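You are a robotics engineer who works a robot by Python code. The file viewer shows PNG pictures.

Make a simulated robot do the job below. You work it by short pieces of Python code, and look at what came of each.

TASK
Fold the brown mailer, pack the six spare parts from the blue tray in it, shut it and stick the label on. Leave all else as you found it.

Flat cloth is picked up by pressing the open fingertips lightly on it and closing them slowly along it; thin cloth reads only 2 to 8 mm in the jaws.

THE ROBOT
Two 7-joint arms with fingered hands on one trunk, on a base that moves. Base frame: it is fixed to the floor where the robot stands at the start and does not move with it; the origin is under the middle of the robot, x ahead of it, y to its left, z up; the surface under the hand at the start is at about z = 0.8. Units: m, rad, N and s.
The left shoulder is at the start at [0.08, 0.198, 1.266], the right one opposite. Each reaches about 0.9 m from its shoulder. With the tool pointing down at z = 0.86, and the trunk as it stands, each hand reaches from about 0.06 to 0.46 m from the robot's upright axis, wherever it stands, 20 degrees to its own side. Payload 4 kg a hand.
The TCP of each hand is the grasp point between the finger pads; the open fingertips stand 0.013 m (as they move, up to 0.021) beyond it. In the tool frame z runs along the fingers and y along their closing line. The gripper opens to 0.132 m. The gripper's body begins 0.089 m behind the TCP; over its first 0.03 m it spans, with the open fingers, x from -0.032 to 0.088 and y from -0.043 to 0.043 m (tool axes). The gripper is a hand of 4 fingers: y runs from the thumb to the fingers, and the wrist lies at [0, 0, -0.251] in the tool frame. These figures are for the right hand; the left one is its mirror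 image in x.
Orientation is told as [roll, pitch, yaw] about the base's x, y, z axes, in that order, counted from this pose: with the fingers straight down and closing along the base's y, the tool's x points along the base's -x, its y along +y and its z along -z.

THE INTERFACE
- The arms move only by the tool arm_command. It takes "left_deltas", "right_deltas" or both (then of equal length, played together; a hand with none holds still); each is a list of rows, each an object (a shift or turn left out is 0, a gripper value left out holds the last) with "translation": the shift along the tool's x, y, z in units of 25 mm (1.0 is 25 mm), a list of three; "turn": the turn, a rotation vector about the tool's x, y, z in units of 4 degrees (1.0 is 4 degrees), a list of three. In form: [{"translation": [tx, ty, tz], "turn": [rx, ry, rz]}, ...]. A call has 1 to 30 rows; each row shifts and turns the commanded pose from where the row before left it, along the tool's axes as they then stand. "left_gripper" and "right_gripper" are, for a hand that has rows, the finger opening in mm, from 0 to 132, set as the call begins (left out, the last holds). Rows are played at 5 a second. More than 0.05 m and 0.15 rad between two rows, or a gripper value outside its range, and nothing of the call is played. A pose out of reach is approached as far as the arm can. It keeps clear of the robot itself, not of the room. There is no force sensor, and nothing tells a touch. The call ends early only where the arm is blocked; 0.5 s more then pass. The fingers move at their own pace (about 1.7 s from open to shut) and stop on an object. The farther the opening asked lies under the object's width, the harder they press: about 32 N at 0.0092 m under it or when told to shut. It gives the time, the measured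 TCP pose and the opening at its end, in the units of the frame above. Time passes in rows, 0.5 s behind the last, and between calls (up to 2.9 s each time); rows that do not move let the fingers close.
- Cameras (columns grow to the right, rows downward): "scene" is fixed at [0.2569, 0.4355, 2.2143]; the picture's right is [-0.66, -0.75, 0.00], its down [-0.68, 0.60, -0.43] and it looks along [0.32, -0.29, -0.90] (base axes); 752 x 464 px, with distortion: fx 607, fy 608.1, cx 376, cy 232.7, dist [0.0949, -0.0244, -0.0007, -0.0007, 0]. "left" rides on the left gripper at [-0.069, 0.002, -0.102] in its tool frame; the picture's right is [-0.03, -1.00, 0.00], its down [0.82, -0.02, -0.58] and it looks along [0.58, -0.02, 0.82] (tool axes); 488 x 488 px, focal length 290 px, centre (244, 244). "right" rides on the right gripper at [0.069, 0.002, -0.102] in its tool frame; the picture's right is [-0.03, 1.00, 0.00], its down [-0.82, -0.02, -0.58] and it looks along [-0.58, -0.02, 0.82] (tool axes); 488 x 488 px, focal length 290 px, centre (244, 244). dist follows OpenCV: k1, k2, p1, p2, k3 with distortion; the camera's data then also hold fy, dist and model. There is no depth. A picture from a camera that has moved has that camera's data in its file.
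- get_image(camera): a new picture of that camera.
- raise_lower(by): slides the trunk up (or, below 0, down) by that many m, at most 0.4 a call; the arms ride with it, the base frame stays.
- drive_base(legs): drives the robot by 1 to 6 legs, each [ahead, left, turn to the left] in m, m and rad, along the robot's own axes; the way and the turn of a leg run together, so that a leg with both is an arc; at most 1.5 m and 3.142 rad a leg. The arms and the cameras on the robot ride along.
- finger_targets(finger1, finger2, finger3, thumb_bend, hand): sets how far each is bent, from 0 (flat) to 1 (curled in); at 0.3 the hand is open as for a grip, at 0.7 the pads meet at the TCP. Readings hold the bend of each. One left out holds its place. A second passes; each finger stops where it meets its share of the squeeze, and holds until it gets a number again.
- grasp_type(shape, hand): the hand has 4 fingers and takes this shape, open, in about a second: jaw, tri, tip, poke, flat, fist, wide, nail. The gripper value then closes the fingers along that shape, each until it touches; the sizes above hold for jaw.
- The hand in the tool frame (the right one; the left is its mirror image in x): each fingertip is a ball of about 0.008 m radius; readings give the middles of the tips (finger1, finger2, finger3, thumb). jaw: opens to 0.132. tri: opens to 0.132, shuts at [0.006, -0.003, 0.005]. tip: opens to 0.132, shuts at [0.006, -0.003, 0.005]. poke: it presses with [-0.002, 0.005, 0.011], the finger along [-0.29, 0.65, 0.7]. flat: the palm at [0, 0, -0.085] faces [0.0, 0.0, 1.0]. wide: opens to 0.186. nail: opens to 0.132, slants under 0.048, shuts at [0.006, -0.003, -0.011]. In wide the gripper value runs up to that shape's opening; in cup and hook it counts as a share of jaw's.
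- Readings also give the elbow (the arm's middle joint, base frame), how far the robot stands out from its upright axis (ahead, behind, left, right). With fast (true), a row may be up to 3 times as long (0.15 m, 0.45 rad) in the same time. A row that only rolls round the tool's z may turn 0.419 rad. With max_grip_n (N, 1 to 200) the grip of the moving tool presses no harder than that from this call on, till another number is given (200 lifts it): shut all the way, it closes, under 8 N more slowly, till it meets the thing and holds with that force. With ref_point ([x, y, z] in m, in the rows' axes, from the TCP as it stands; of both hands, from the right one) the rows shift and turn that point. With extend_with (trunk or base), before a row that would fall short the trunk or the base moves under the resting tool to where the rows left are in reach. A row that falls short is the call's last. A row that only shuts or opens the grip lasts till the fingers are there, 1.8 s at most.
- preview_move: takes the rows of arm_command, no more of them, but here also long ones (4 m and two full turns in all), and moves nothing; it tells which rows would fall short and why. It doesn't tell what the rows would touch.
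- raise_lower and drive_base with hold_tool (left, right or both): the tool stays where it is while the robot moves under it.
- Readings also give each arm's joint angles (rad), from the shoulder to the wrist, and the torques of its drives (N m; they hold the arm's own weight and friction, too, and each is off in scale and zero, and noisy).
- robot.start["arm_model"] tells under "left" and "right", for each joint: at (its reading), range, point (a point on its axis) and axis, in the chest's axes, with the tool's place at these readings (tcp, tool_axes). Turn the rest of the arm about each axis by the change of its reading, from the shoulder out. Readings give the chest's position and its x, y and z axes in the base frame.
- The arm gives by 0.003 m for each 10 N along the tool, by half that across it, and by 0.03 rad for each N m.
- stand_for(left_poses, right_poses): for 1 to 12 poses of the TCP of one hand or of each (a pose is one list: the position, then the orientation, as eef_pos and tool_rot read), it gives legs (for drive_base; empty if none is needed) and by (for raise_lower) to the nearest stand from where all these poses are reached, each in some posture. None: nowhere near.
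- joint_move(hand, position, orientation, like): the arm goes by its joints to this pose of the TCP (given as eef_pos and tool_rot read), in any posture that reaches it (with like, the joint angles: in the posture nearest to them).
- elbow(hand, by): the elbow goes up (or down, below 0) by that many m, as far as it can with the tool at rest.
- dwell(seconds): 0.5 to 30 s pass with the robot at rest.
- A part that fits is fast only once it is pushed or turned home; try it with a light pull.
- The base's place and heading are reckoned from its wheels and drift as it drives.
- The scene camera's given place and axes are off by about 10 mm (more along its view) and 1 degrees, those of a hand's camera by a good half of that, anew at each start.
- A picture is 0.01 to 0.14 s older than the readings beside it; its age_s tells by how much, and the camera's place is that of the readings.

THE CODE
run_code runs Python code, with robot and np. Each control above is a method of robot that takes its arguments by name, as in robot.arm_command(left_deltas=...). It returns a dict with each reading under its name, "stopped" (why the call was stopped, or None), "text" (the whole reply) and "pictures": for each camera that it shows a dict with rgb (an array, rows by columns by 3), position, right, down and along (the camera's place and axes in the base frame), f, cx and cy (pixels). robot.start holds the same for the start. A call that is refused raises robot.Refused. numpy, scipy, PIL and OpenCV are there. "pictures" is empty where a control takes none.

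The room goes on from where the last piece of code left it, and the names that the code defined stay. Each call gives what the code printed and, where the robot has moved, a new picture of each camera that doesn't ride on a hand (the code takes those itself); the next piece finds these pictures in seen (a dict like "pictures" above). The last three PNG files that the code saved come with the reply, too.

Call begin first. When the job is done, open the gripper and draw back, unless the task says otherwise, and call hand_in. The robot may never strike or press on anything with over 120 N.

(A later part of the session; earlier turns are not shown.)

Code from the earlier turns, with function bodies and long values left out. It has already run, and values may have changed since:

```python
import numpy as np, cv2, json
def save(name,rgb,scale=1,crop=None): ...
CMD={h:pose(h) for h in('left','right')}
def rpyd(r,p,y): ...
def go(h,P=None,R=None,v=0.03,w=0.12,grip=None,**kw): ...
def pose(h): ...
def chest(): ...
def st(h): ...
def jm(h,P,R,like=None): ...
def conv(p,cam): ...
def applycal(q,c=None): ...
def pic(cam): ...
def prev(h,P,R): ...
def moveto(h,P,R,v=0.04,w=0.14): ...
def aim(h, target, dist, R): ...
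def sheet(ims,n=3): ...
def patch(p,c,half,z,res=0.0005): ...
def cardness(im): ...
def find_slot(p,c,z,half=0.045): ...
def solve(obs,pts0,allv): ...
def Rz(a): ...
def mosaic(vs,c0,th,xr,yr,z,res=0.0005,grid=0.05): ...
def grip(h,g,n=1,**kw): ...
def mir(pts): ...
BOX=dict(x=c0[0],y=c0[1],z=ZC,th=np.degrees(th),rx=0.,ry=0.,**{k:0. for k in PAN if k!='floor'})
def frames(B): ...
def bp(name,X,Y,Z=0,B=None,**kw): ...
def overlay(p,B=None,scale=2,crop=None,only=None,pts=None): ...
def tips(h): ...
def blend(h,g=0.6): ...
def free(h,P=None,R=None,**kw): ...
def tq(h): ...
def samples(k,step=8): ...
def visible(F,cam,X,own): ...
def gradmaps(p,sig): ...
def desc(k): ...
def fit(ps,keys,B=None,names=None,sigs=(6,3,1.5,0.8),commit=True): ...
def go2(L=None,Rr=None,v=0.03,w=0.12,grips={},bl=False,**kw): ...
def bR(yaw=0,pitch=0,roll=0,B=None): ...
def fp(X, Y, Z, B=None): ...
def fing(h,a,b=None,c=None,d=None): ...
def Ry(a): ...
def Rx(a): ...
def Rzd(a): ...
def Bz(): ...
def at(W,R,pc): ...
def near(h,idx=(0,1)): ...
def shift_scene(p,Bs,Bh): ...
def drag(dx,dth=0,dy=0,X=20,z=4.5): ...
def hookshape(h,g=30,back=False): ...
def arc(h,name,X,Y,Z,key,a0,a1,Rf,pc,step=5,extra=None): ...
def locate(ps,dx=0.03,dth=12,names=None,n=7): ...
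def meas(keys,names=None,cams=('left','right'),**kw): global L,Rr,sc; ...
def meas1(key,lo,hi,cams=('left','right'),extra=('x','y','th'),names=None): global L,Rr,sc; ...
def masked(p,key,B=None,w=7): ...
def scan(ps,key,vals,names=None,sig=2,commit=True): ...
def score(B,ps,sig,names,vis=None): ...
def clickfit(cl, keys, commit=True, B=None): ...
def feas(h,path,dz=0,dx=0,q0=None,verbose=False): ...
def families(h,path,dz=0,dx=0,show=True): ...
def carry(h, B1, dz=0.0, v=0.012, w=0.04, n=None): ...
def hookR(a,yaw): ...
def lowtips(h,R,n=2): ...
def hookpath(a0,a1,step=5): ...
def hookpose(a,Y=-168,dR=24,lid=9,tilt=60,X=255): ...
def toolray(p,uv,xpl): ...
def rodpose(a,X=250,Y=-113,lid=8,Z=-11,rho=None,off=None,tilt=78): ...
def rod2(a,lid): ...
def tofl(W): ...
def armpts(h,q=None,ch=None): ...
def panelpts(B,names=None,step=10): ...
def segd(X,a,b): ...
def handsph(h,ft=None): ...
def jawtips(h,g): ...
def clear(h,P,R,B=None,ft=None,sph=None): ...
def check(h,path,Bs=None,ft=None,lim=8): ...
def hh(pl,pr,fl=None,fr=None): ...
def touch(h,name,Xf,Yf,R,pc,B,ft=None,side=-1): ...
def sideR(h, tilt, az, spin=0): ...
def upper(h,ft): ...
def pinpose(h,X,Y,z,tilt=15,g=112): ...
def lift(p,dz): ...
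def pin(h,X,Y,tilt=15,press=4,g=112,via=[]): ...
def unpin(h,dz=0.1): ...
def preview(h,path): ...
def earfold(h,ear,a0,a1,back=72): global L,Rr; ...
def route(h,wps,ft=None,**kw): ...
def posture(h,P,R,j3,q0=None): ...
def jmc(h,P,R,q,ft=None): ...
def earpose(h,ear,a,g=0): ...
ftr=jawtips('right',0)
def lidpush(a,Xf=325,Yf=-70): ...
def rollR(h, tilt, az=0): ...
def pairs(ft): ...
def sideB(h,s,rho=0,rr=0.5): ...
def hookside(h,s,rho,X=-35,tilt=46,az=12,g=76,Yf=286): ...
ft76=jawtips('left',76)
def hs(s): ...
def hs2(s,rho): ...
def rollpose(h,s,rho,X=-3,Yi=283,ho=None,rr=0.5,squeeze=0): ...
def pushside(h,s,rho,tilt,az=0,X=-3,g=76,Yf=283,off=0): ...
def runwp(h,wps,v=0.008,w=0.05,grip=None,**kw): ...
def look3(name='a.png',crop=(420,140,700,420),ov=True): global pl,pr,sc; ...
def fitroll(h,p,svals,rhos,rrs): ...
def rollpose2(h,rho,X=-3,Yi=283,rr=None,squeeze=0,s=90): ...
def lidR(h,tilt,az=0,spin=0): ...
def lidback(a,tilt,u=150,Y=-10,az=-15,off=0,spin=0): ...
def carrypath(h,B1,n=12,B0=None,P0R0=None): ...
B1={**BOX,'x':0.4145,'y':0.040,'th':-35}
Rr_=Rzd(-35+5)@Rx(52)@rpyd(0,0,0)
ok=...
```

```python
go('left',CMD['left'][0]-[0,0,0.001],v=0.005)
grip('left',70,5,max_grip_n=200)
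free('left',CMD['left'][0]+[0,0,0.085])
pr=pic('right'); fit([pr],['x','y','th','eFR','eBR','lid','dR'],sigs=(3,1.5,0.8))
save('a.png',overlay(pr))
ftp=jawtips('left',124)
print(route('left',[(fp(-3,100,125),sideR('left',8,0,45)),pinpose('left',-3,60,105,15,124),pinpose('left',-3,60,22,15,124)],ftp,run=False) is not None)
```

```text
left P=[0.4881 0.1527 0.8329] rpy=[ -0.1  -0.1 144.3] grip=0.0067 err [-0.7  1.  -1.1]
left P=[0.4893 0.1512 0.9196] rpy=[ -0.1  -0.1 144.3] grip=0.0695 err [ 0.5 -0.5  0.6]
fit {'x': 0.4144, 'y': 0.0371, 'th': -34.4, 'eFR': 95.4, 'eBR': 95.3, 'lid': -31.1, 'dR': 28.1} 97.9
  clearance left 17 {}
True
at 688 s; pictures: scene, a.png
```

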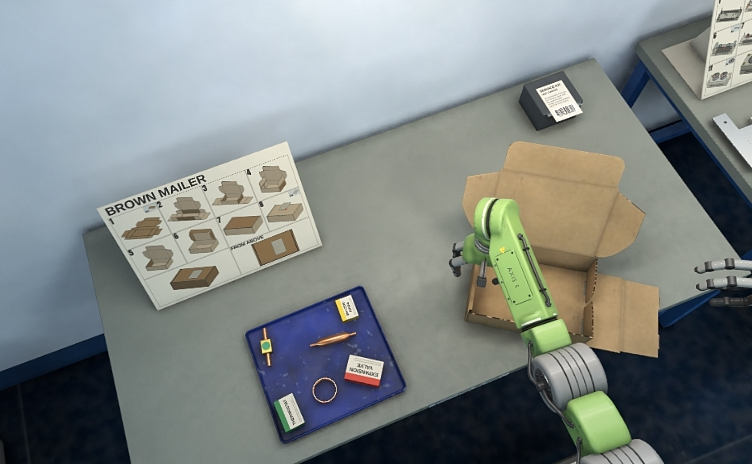

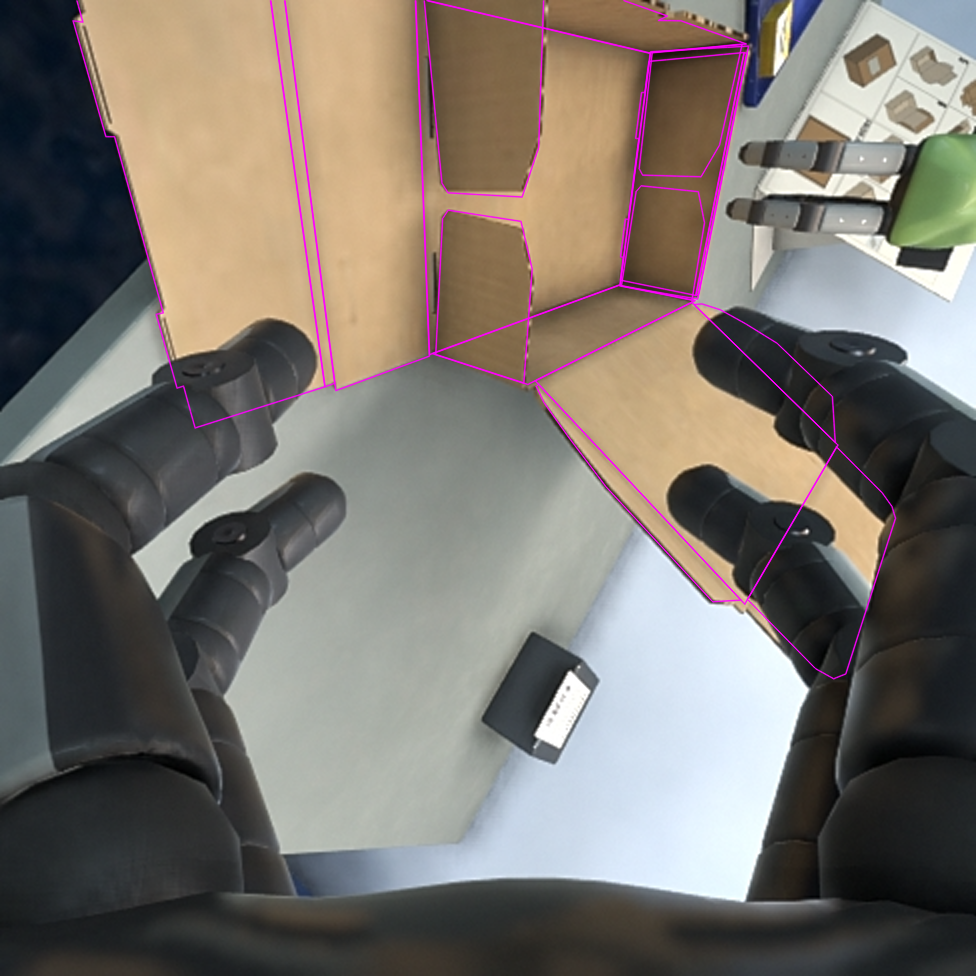

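```python
BOX.update(lid=-35.5,dR=30)
t0=None
ok=route('left',[(fp(-3,100,125),sideR('left',8,0,45)),pinpose('left',-3,60,105,15,124),pinpose('left',-3,60,22,15,124)],ftp,grip=124)
t0=tq('left'); print(t0)
go('left',*pinpose('left',-3,60,3,15,124),v=0.006); print(tq('left')-t0)
go('left',*pinpose('left',-3,60,0,15,124),v=0.006); print(tq('left')-t0)
ft76r=jawtips('right',76)
def hs2r(s,rho): return hookside('right',s,rho,X=-45+s*0.4,az=max(0,26-s*0.29),tilt=48,Yf=285)
for s_,rho in [(0,0),(15,2),(30,4),(45,5),(60,6),(75,7),(90,8)]:
    wp=hs2r(s_,rho); w,Q=feas('right',[wp]); print(s_,tofl(wp[0]).round(0),wp[0],round(w,4),Q.round(2),hh(CMD['left'],wp,None,ft76r),{k:v for k,v in clear('right',*wp,sideB('right',s_,rho),ft76r).items() if v[0]<12})
```

```text
clearance left 17 {}
left P=[0.4352 0.0747 0.8327] rpy=[  -0.3  -15.3 -124.3] grip=0.1239 err [-1.6 -0.3 -0.8] [-0.11  0.68  0.49  0.3   0.87 -1.95  0.14]
[-0.35 25.13 11.65  5.74  0.22  0.05 -0.01]
left P=[0.4383 0.0734 0.8208] rpy=[   0.2  -14.7 -124.5] grip=0.1238 err [ 1.5 -1.6  6.3]
[ 1.18 -6.58 -3.85 -2.43 -0.7  -0.04 -0.06]
left P=[0.4393 0.0725 0.8201] rpy=[   0.4  -14.4 -124.4] grip=0.1235 err [ 2.5 -2.5  8.6]
[ 2.98 -9.71 -5.95 -3.56 -1.24  0.17 -0.25]
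0 [[ -57. -261.   26.]] [ 0.2202 -0.1458  0.8275] 0.0001 [[ 0.41 -0.48  0.82  1.28  1.66 -2.28 -0.88]] (218, 'cam', 'tip1') {'iR': (-9, 'dist2')}
15 [[ -49. -258.   66.]] [ 0.2283 -0.1478  0.8683] 0.0 [[ 0.42 -0.55  0.94  1.34  1.69 -2.3  -0.74]] (203, 'cam', 'tip1') {'iR': (-6, 'dist2')}
30 [[ -41. -244.  105.]] [ 0.2428 -0.1408  0.9069] 0.0 [[ 0.38 -0.6   1.03  1.4   1.69 -2.28 -0.61]] (184, 'cam', 'tip1') {'iR': (-2, 'tip2')}
45 [[ -33. -221.  138.]] [ 0.2624 -0.1262  0.9396] 0.0 [[ 0.32 -0.61  1.09  1.44  1.63 -2.2  -0.5 ]] (163, 'cam', 'tip1') {'iR': (-2, 'tip2')}
60 [[ -25. -190.  163.]] [ 0.2865 -0.1052  0.965 ] 0.0001 [[ 0.23 -0.59  1.11  1.47  1.54 -2.1  -0.4 ]] (140, 'cam', 'tip1') {'iR': (-1, 'tip2')}
75 [[ -17. -153.  179.]] [ 0.3138 -0.0797  0.9814] 0.0 [[ 0.12 -0.54  1.11  1.47  1.4  -1.98 -0.31]] (115, 'cam', 'tip1') {'iR': (0, 'tip2')}
90 [[  -9. -114.  186.]] [ 0.3427 -0.0517  0.9876] 0.0002 [[ 0.01 -0.47  1.09  1.43  1.25 -1.85 -0.24]] (89, 'cam', 'tip1') {'iR': (1, 'tip2')}
at 694 s; pictures: scene
```

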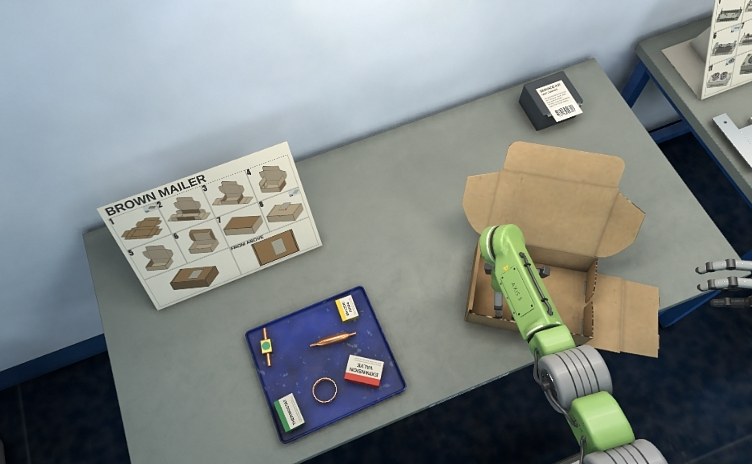

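```python
def hsr(s): return hookside('right',s,min(10,s*0.3),X=-45+s*0.4,az=max(0,26-s*0.29),tilt=48,Yf=291-min(s,40)*0.15)
P0,R0=hsr(0)
under=(P0-[0,0,0.016],R0); out=(under[0]+Bz()@[0.0,-0.04,0.0],R0); up=(out[0]+[0,0,0.08],R0)
ok=route('right',[up,out,under],ft76r,v=0.02)
look3(); print(tofl(tips('right')).round(0),tips('right'))
```

```text
clearance right 13 {'iR': (2, 'mid2', 12)}
right P=[ 0.2184 -0.151   0.8126] rpy=[48.  -0.2 -8.4] grip=0.0761 err [ 1.7 -0.2  1.1] [ 0.43 -0.47  0.81  1.25  1.63 -2.25 -0.95]
[[ -86. -243.   41.]
 [ -54. -228.   41.]
 [ -27. -282.  -27.]
 [ -60. -298.  -27.]] [[ 0.2058 -0.1143  0.8434]
 [ 0.2411 -0.1199  0.8434]
 [ 0.2327 -0.1803  0.7751]
 [ 0.1963 -0.1751  0.775 ]]
at 697 s; pictures: scene, a.png, s.png
```

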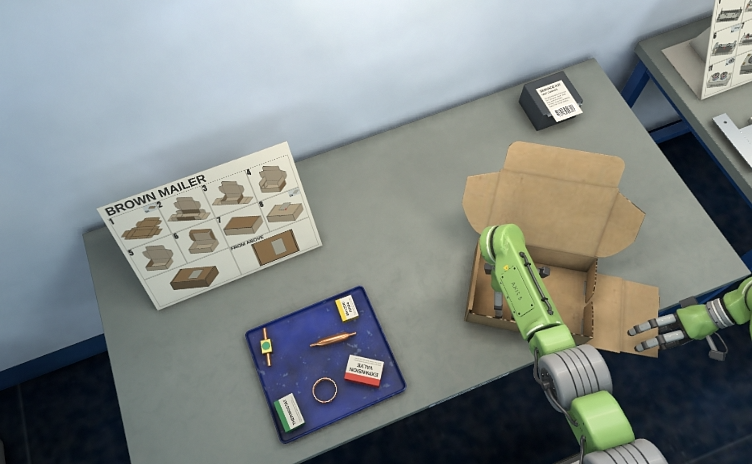

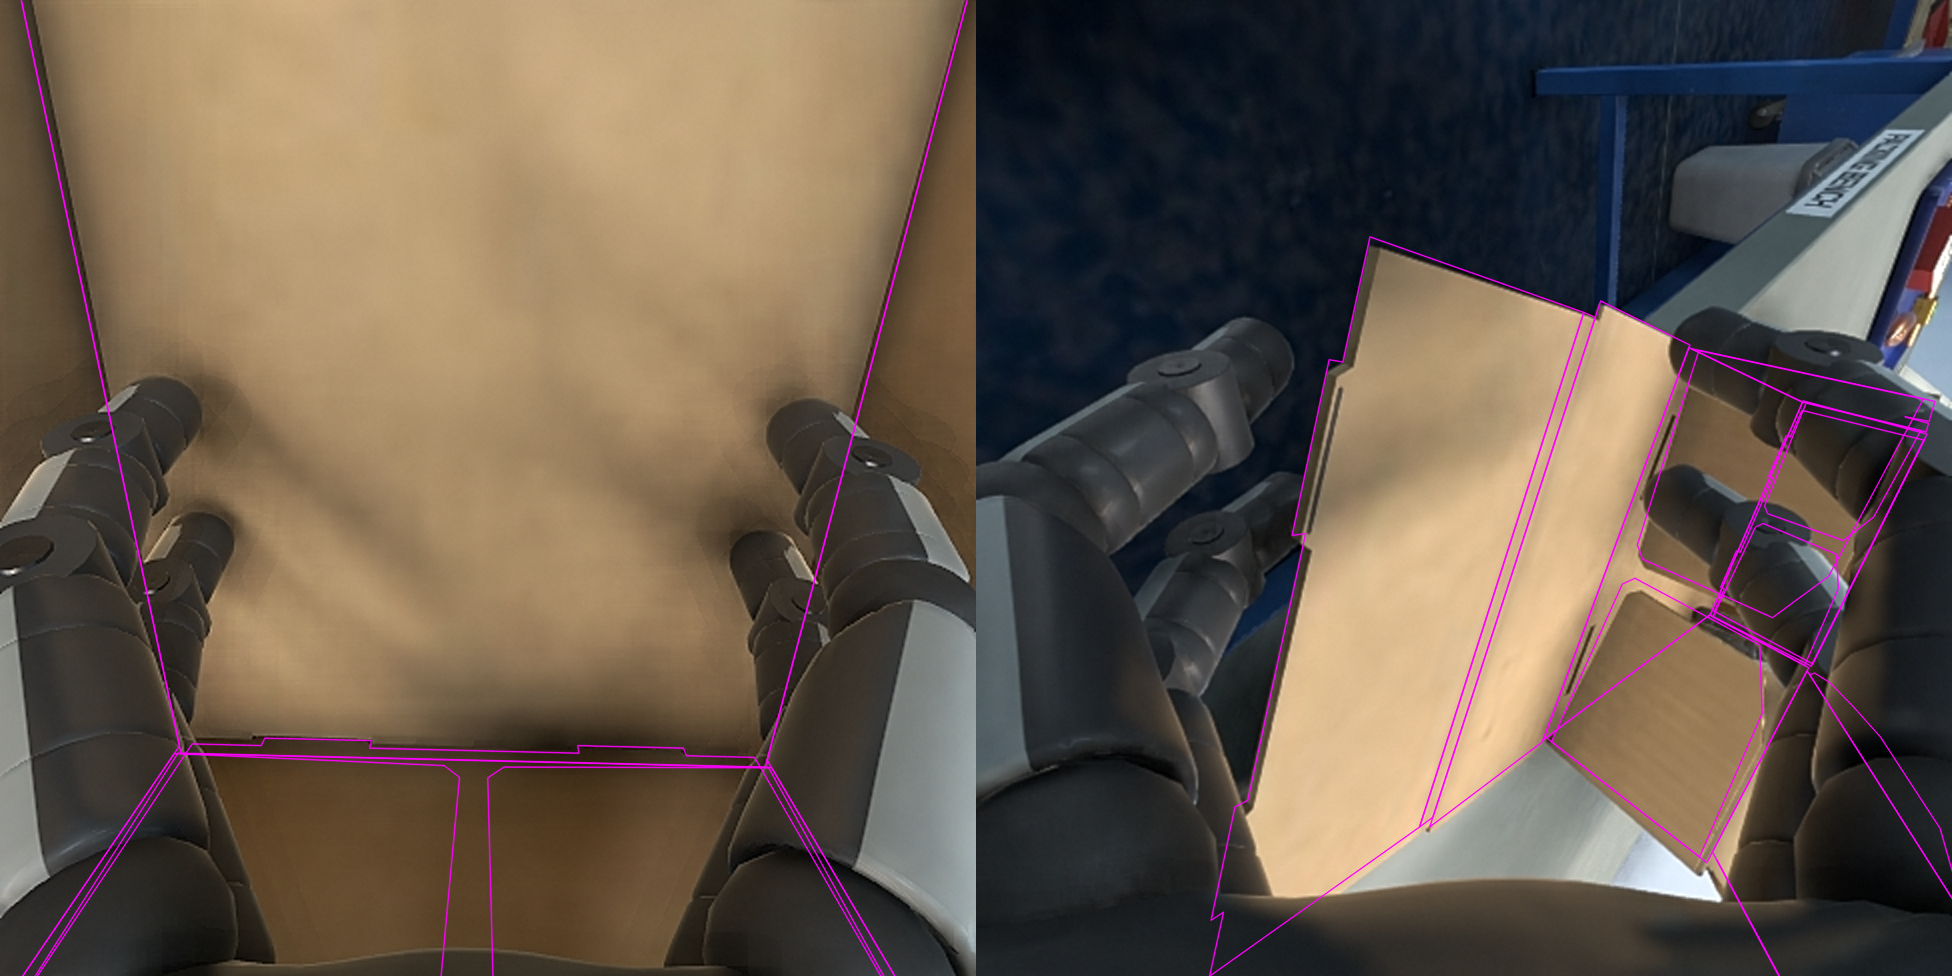

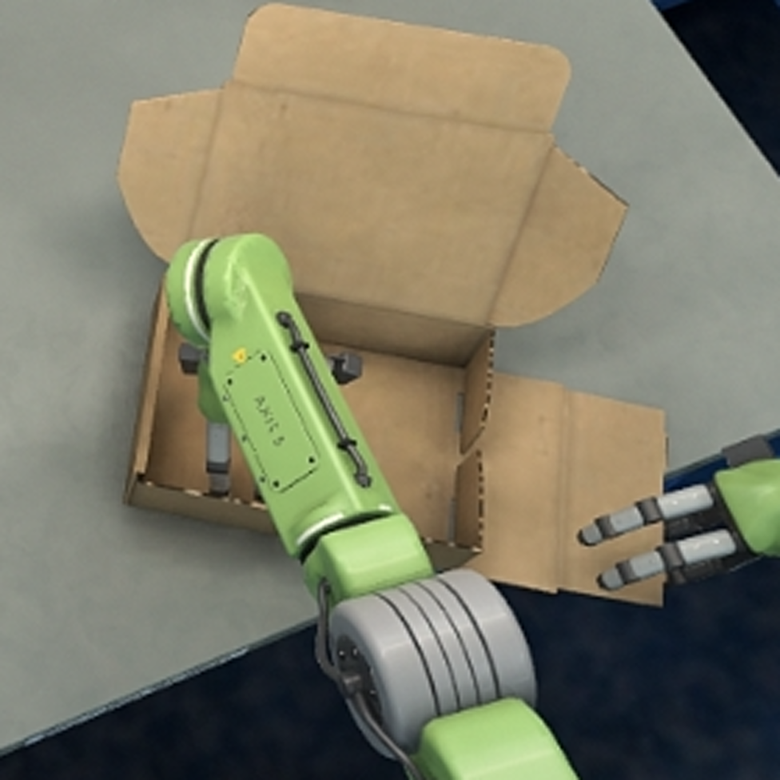

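```python
runwp('right',[hsr(s_) for s_ in (0,8,16,24,32,40,45)],v=0.01)
BOX.update(sideB('right',45,10)); look3()
```

```text
right P=[ 0.265  -0.1242  0.9426] rpy=[ 48.    0.5 -21.4] grip=0.0762 err [ 0.4 -1.2 -1.2] [ 0.31 -0.61  1.1   1.45  1.65 -2.22 -0.46] [-1.23  5.17 11.31  5.5   1.21  0.76 -0.08]
at 702 s; pictures: scene, a.png, s.png
```

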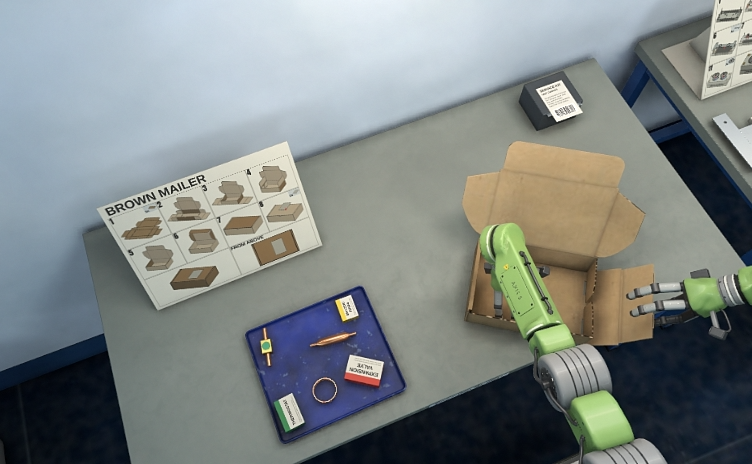

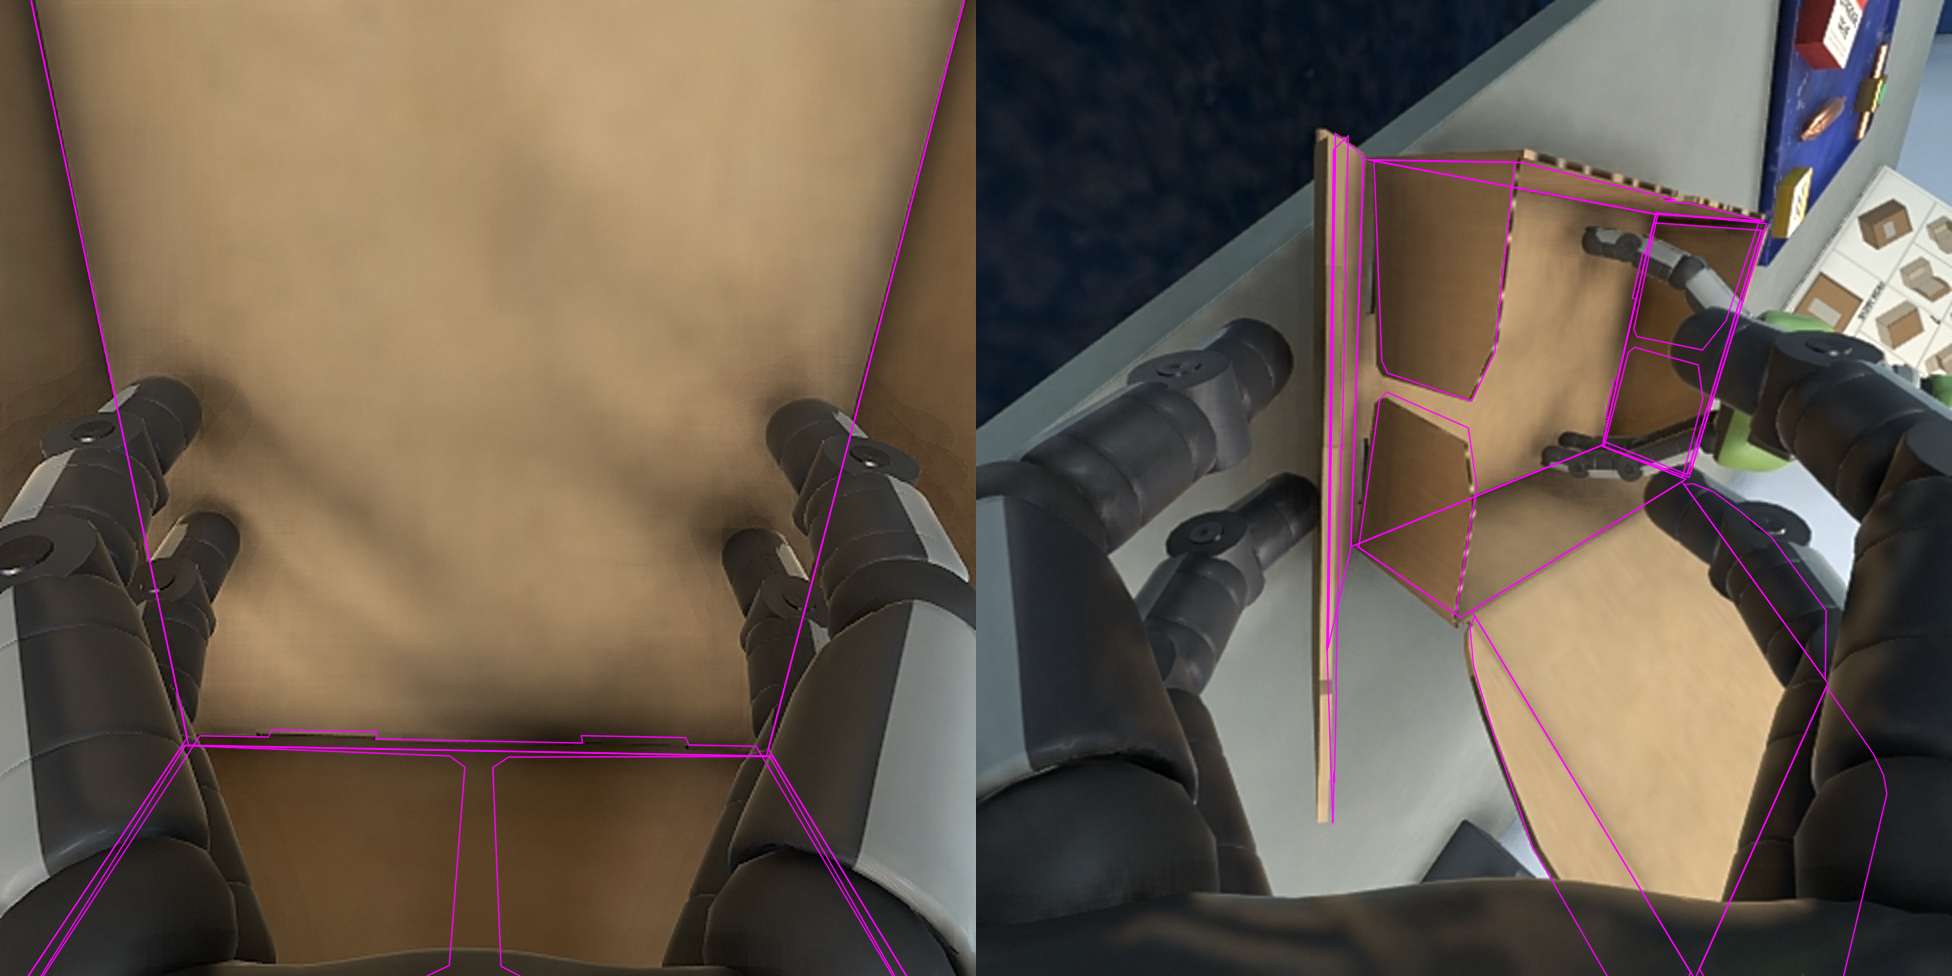

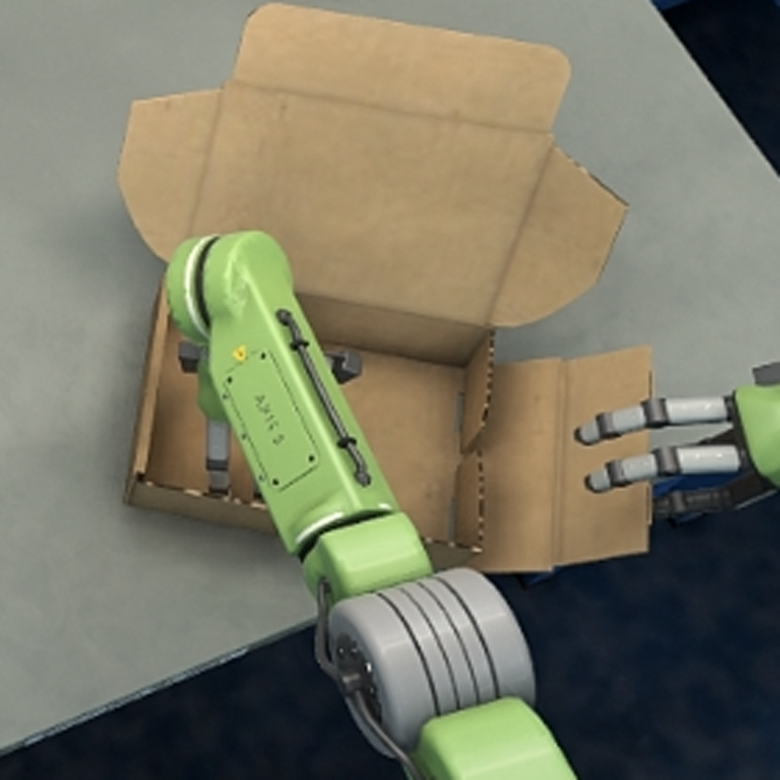

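```python
print(tq('left')-t0,(pose('left')[0]-CMD['left'][0])*1000,chest()[0])
runwp('right',[hs2r(s_,10) for s_ in (52,60,68,76,84,90)],v=0.01)
BOX.update(sideB('right',90,10)); look3(); print(tq('left')-t0)
```

```text
[  1.24 -10.85  -6.58  -4.21  -0.6    0.23  -0.11] [ 3.1319 -0.6967 10.0116] [-0.1792 -0.0036  1.3049]
right P=[ 0.3438 -0.0493  0.9863] rpy=[ 47.8   0.1 -34.5] grip=0.0764 err [-0.2  0.5 -1.4] [ 0.   -0.45  1.09  1.44  1.25 -1.86 -0.22] [-1.09  5.96 12.3   5.61  0.84  0.68  0.02]
[  0.94 -11.38  -6.03  -4.15  -0.59   0.23  -0.09]
at 705 s; pictures: scene, a.png, s.png
```

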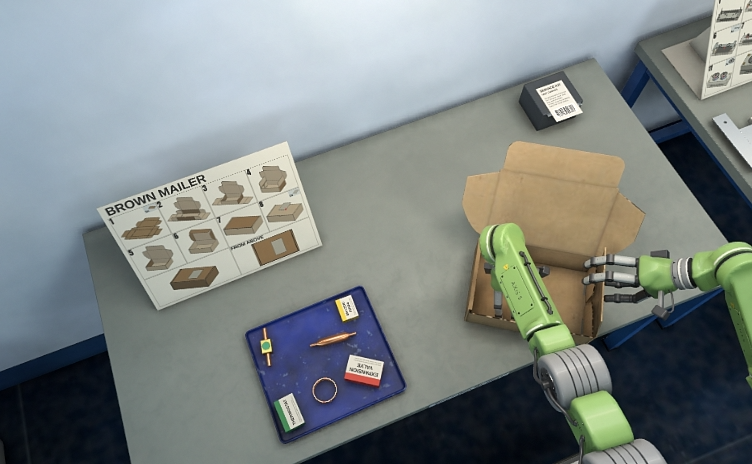

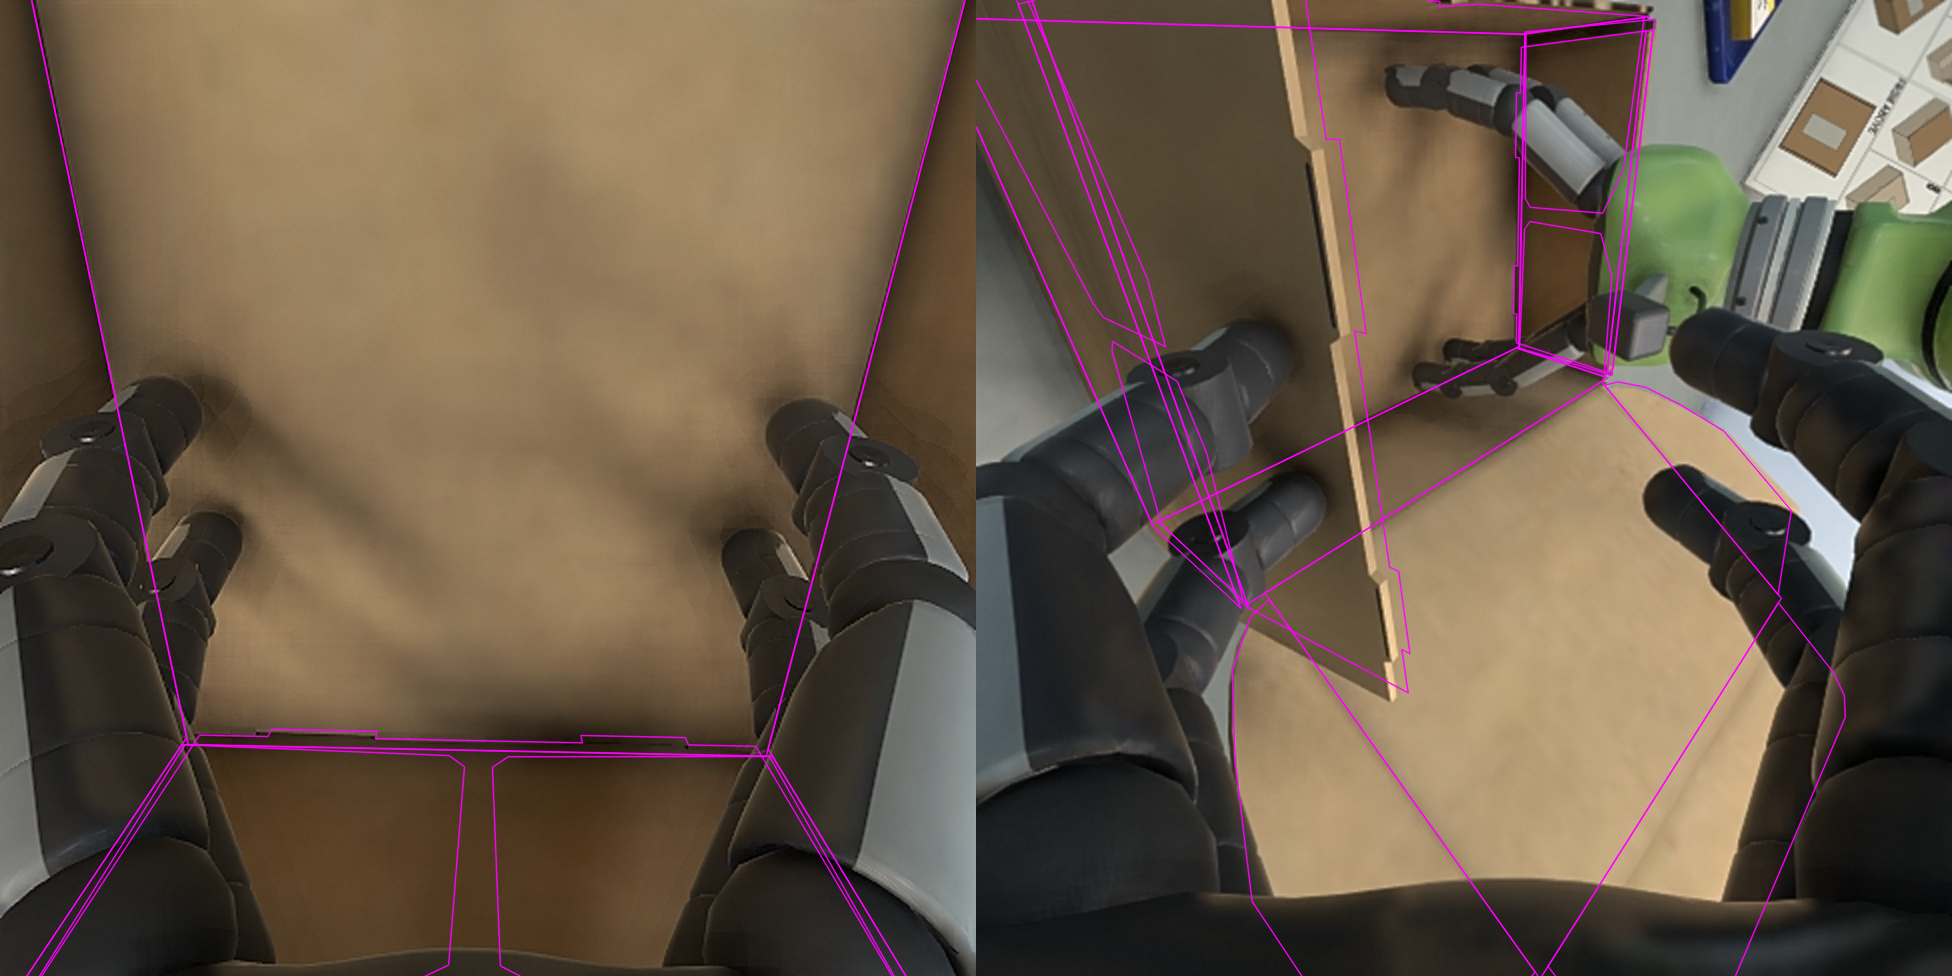

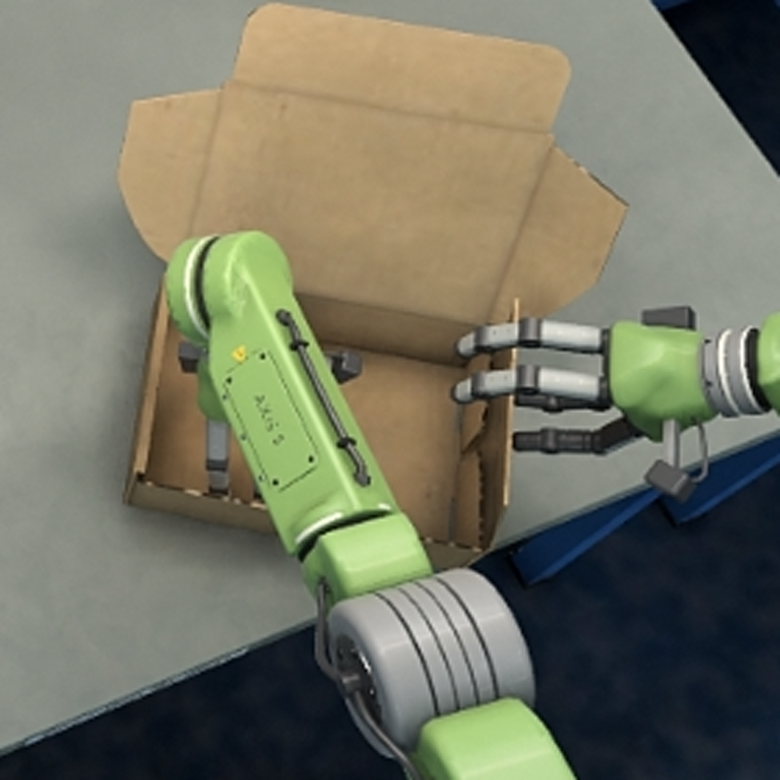

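```python
runwp('right',[hs2r(s_,5) for s_ in (80,68,55,42)],v=0.02)
P,R=CMD['right']; BOX.update(sideB('right',55,6))
pr=pic('right'); fit([pr],['x','y','th'],names=['floor','front','back','eFR','eBR','sL','rL'],sigs=(2,1.2,0.8))
fitroll('right',pr,list(range(50,64)),[0,2,4,6,8],[0.6])
save('a.png',overlay(pr))
```

```text
right P=[ 0.2572 -0.1273  0.9329] rpy=[ 48.2   0.2 -21. ] grip=0.0762 err [-1.   2.2 -0.8] [ 0.33 -0.62  1.09  1.44  1.65 -2.22 -0.51] [-1.29  4.62 11.14  4.82  0.98  0.36  0.05]
fit {'x': 0.4129, 'y': 0.0349, 'th': -34.6} 34.6
[(18.3, 61, 8, 0.6), (18.2, 59, 2, 0.6), (18.2, 58, 0, 0.6), (18.1, 59, 4, 0.6), (17.6, 59, 8, 0.6), (17.5, 59, 6, 0.6), (17.1, 62, 8, 0.6), (17.1, 62, 6, 0.6)]
at 708 s; pictures: scene, a.png
```

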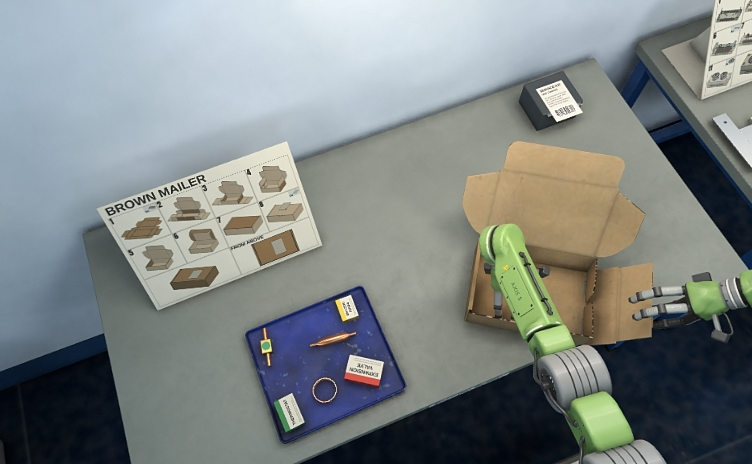

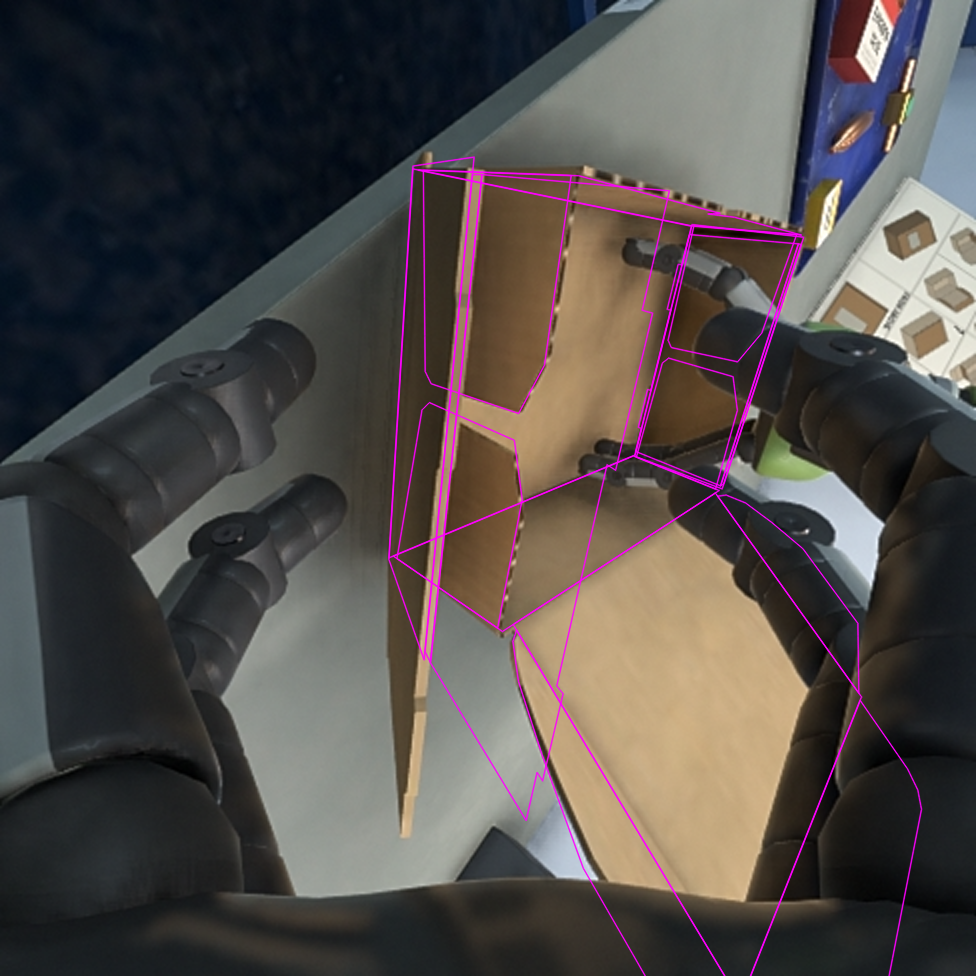

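```python
b=fitroll('right',pr,list(range(45,54)),[2,4,6,8,10],[0.6])
save('b.png',overlay(pr))
s0,r0=b[1],b[2]
P,R=CMD['right']
w1=(P-R[:,2]*0.065,R)
st_=pushside('right',s0,r0,56,off=12)
w2=(st_[0]+Bz()@[0,-0.035,0.008],st_[1])
print(tofl(st_[0]),clear('right',*st_,None,ft76r))
ok=route('right',[w1,w2,st_],ft76r,v=0.02)
pr=pic('right'); save('a.png',overlay(pr))
```

```text
[(16.0, 50, 4, 0.6), (15.8, 51, 2, 0.6), (15.4, 49, 6, 0.6), (14.5, 50, 2, 0.6), (13.5, 48, 8, 0.6), (13.0, 49, 4, 0.6), (11.1, 53, 10, 0.6), (11.0, 50, 6, 0.6)]
[[  -3.     -276.4514   64.7565]] {'floor': (140, 'tip0'), 'front': (135, 'tip0'), 'back': (131, 'tip1'), 'eFL': (375, 'tip0'), 'eFR': (110, 'tip0'), 'eBL': (375, 'tip1'), 'eBR': (111, 'tip1'), 'lid': (137, 'tip1'), 'dL': (375, 'tip1'), 'dR': (109, 'tip1'), 'tuck': (244, 'dist1'), 'sL': (377, 'tip0'), 'rL': (370, 'tip0'), 'iL': (367, 'tip1'), 'sR': (61, 'tip0'), 'rR': (55, 'tip0'), 'iR': (12, 'dist0'), 'table': (95, 'tip1')}
  clearance right 12 {}
right P=[ 0.2536 -0.1916  0.8664] rpy=[ 56.    0.5 -34.6] grip=0.0762 err [ 0.3 -0.7 -0.4] [ 0.6  -0.62  0.88  1.4   1.63 -1.99 -0.83]
at 710 s; pictures: scene, b.png, a.png
```

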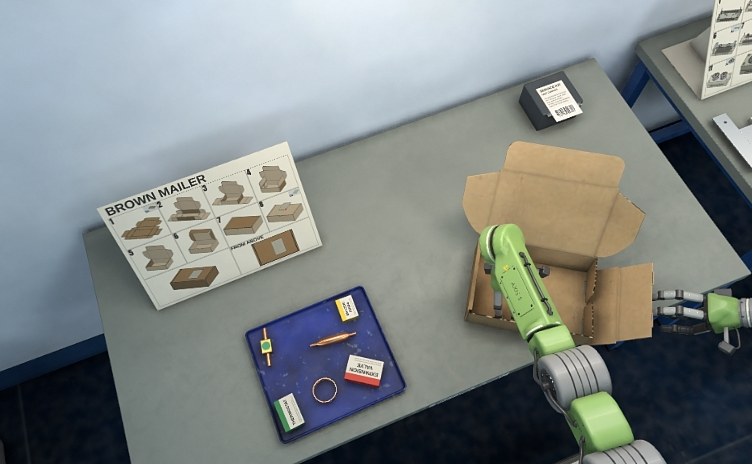

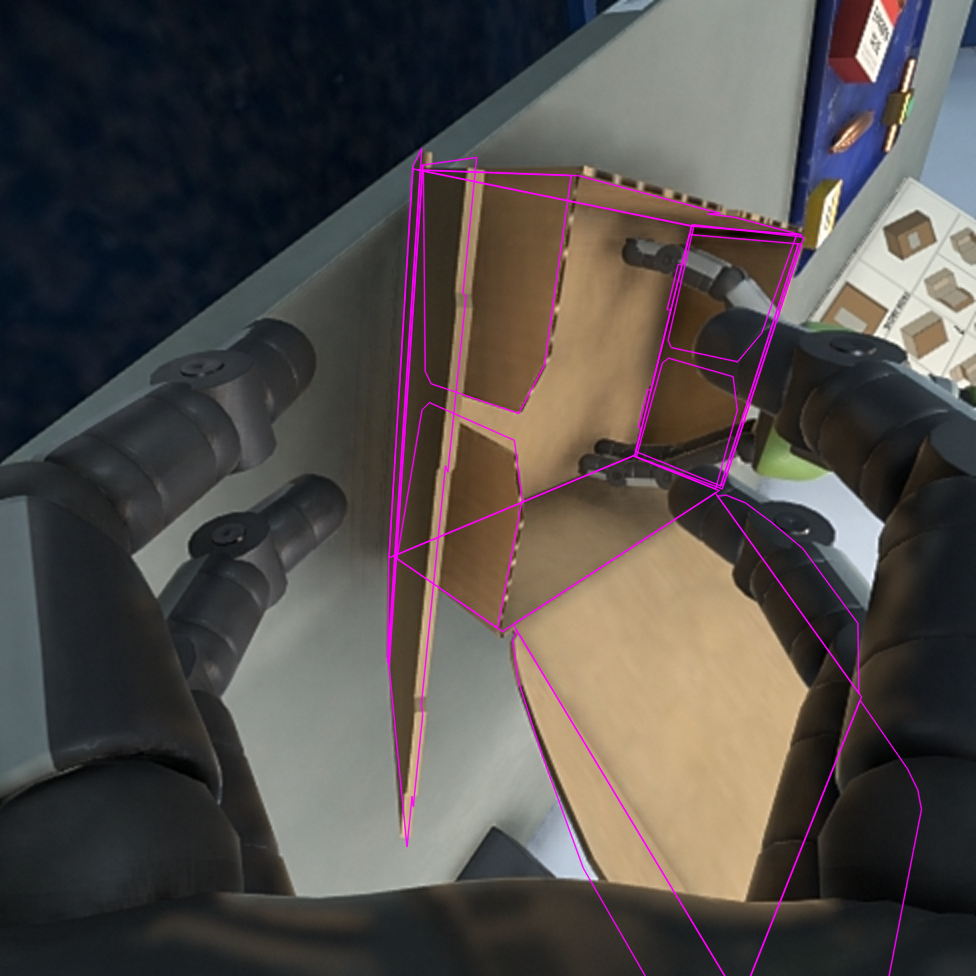

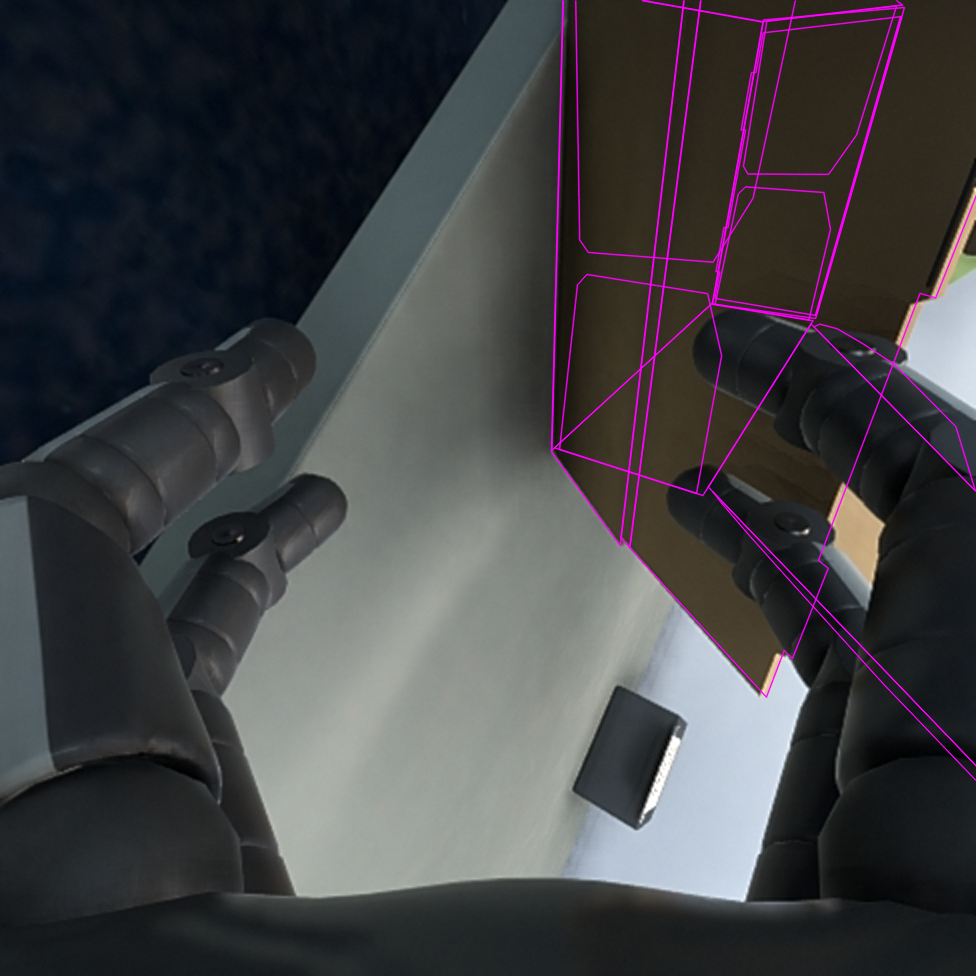

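```python
seq=[(50,4,56),(58,6,54),(66,7,52),(75,8,50),(85,9,49),(90,15,49),(90,30,49),(90,45,49),(90,60,49)]
pp=[pushside('right',*a) for a in seq]
print([hh(CMD['left'],p,None,ft76r)[0] for p in pp],preview('right',pp+[rollpose2('right',r_)[0] for r_ in (90,120,135,160,180)]))
runwp('right',pp[:7]); BOX.update(sideB('right',90,30,0.7)); look3()
```

```text
[218, 199, 180, 158, 132, 113, 97, 82, 70] True
right P=[ 0.3247 -0.0867  0.9131] rpy=[ 48.9   0.2 -34.6] grip=0.0756 err [-0.4  0.3  0.2] [ 0.13 -0.53  0.97  1.44  1.28 -1.73 -0.5 ] [-0.74  5.18 11.3   5.81  1.06  0.74 -0.06]
at 715 s; pictures: scene, a.png, s.png
```

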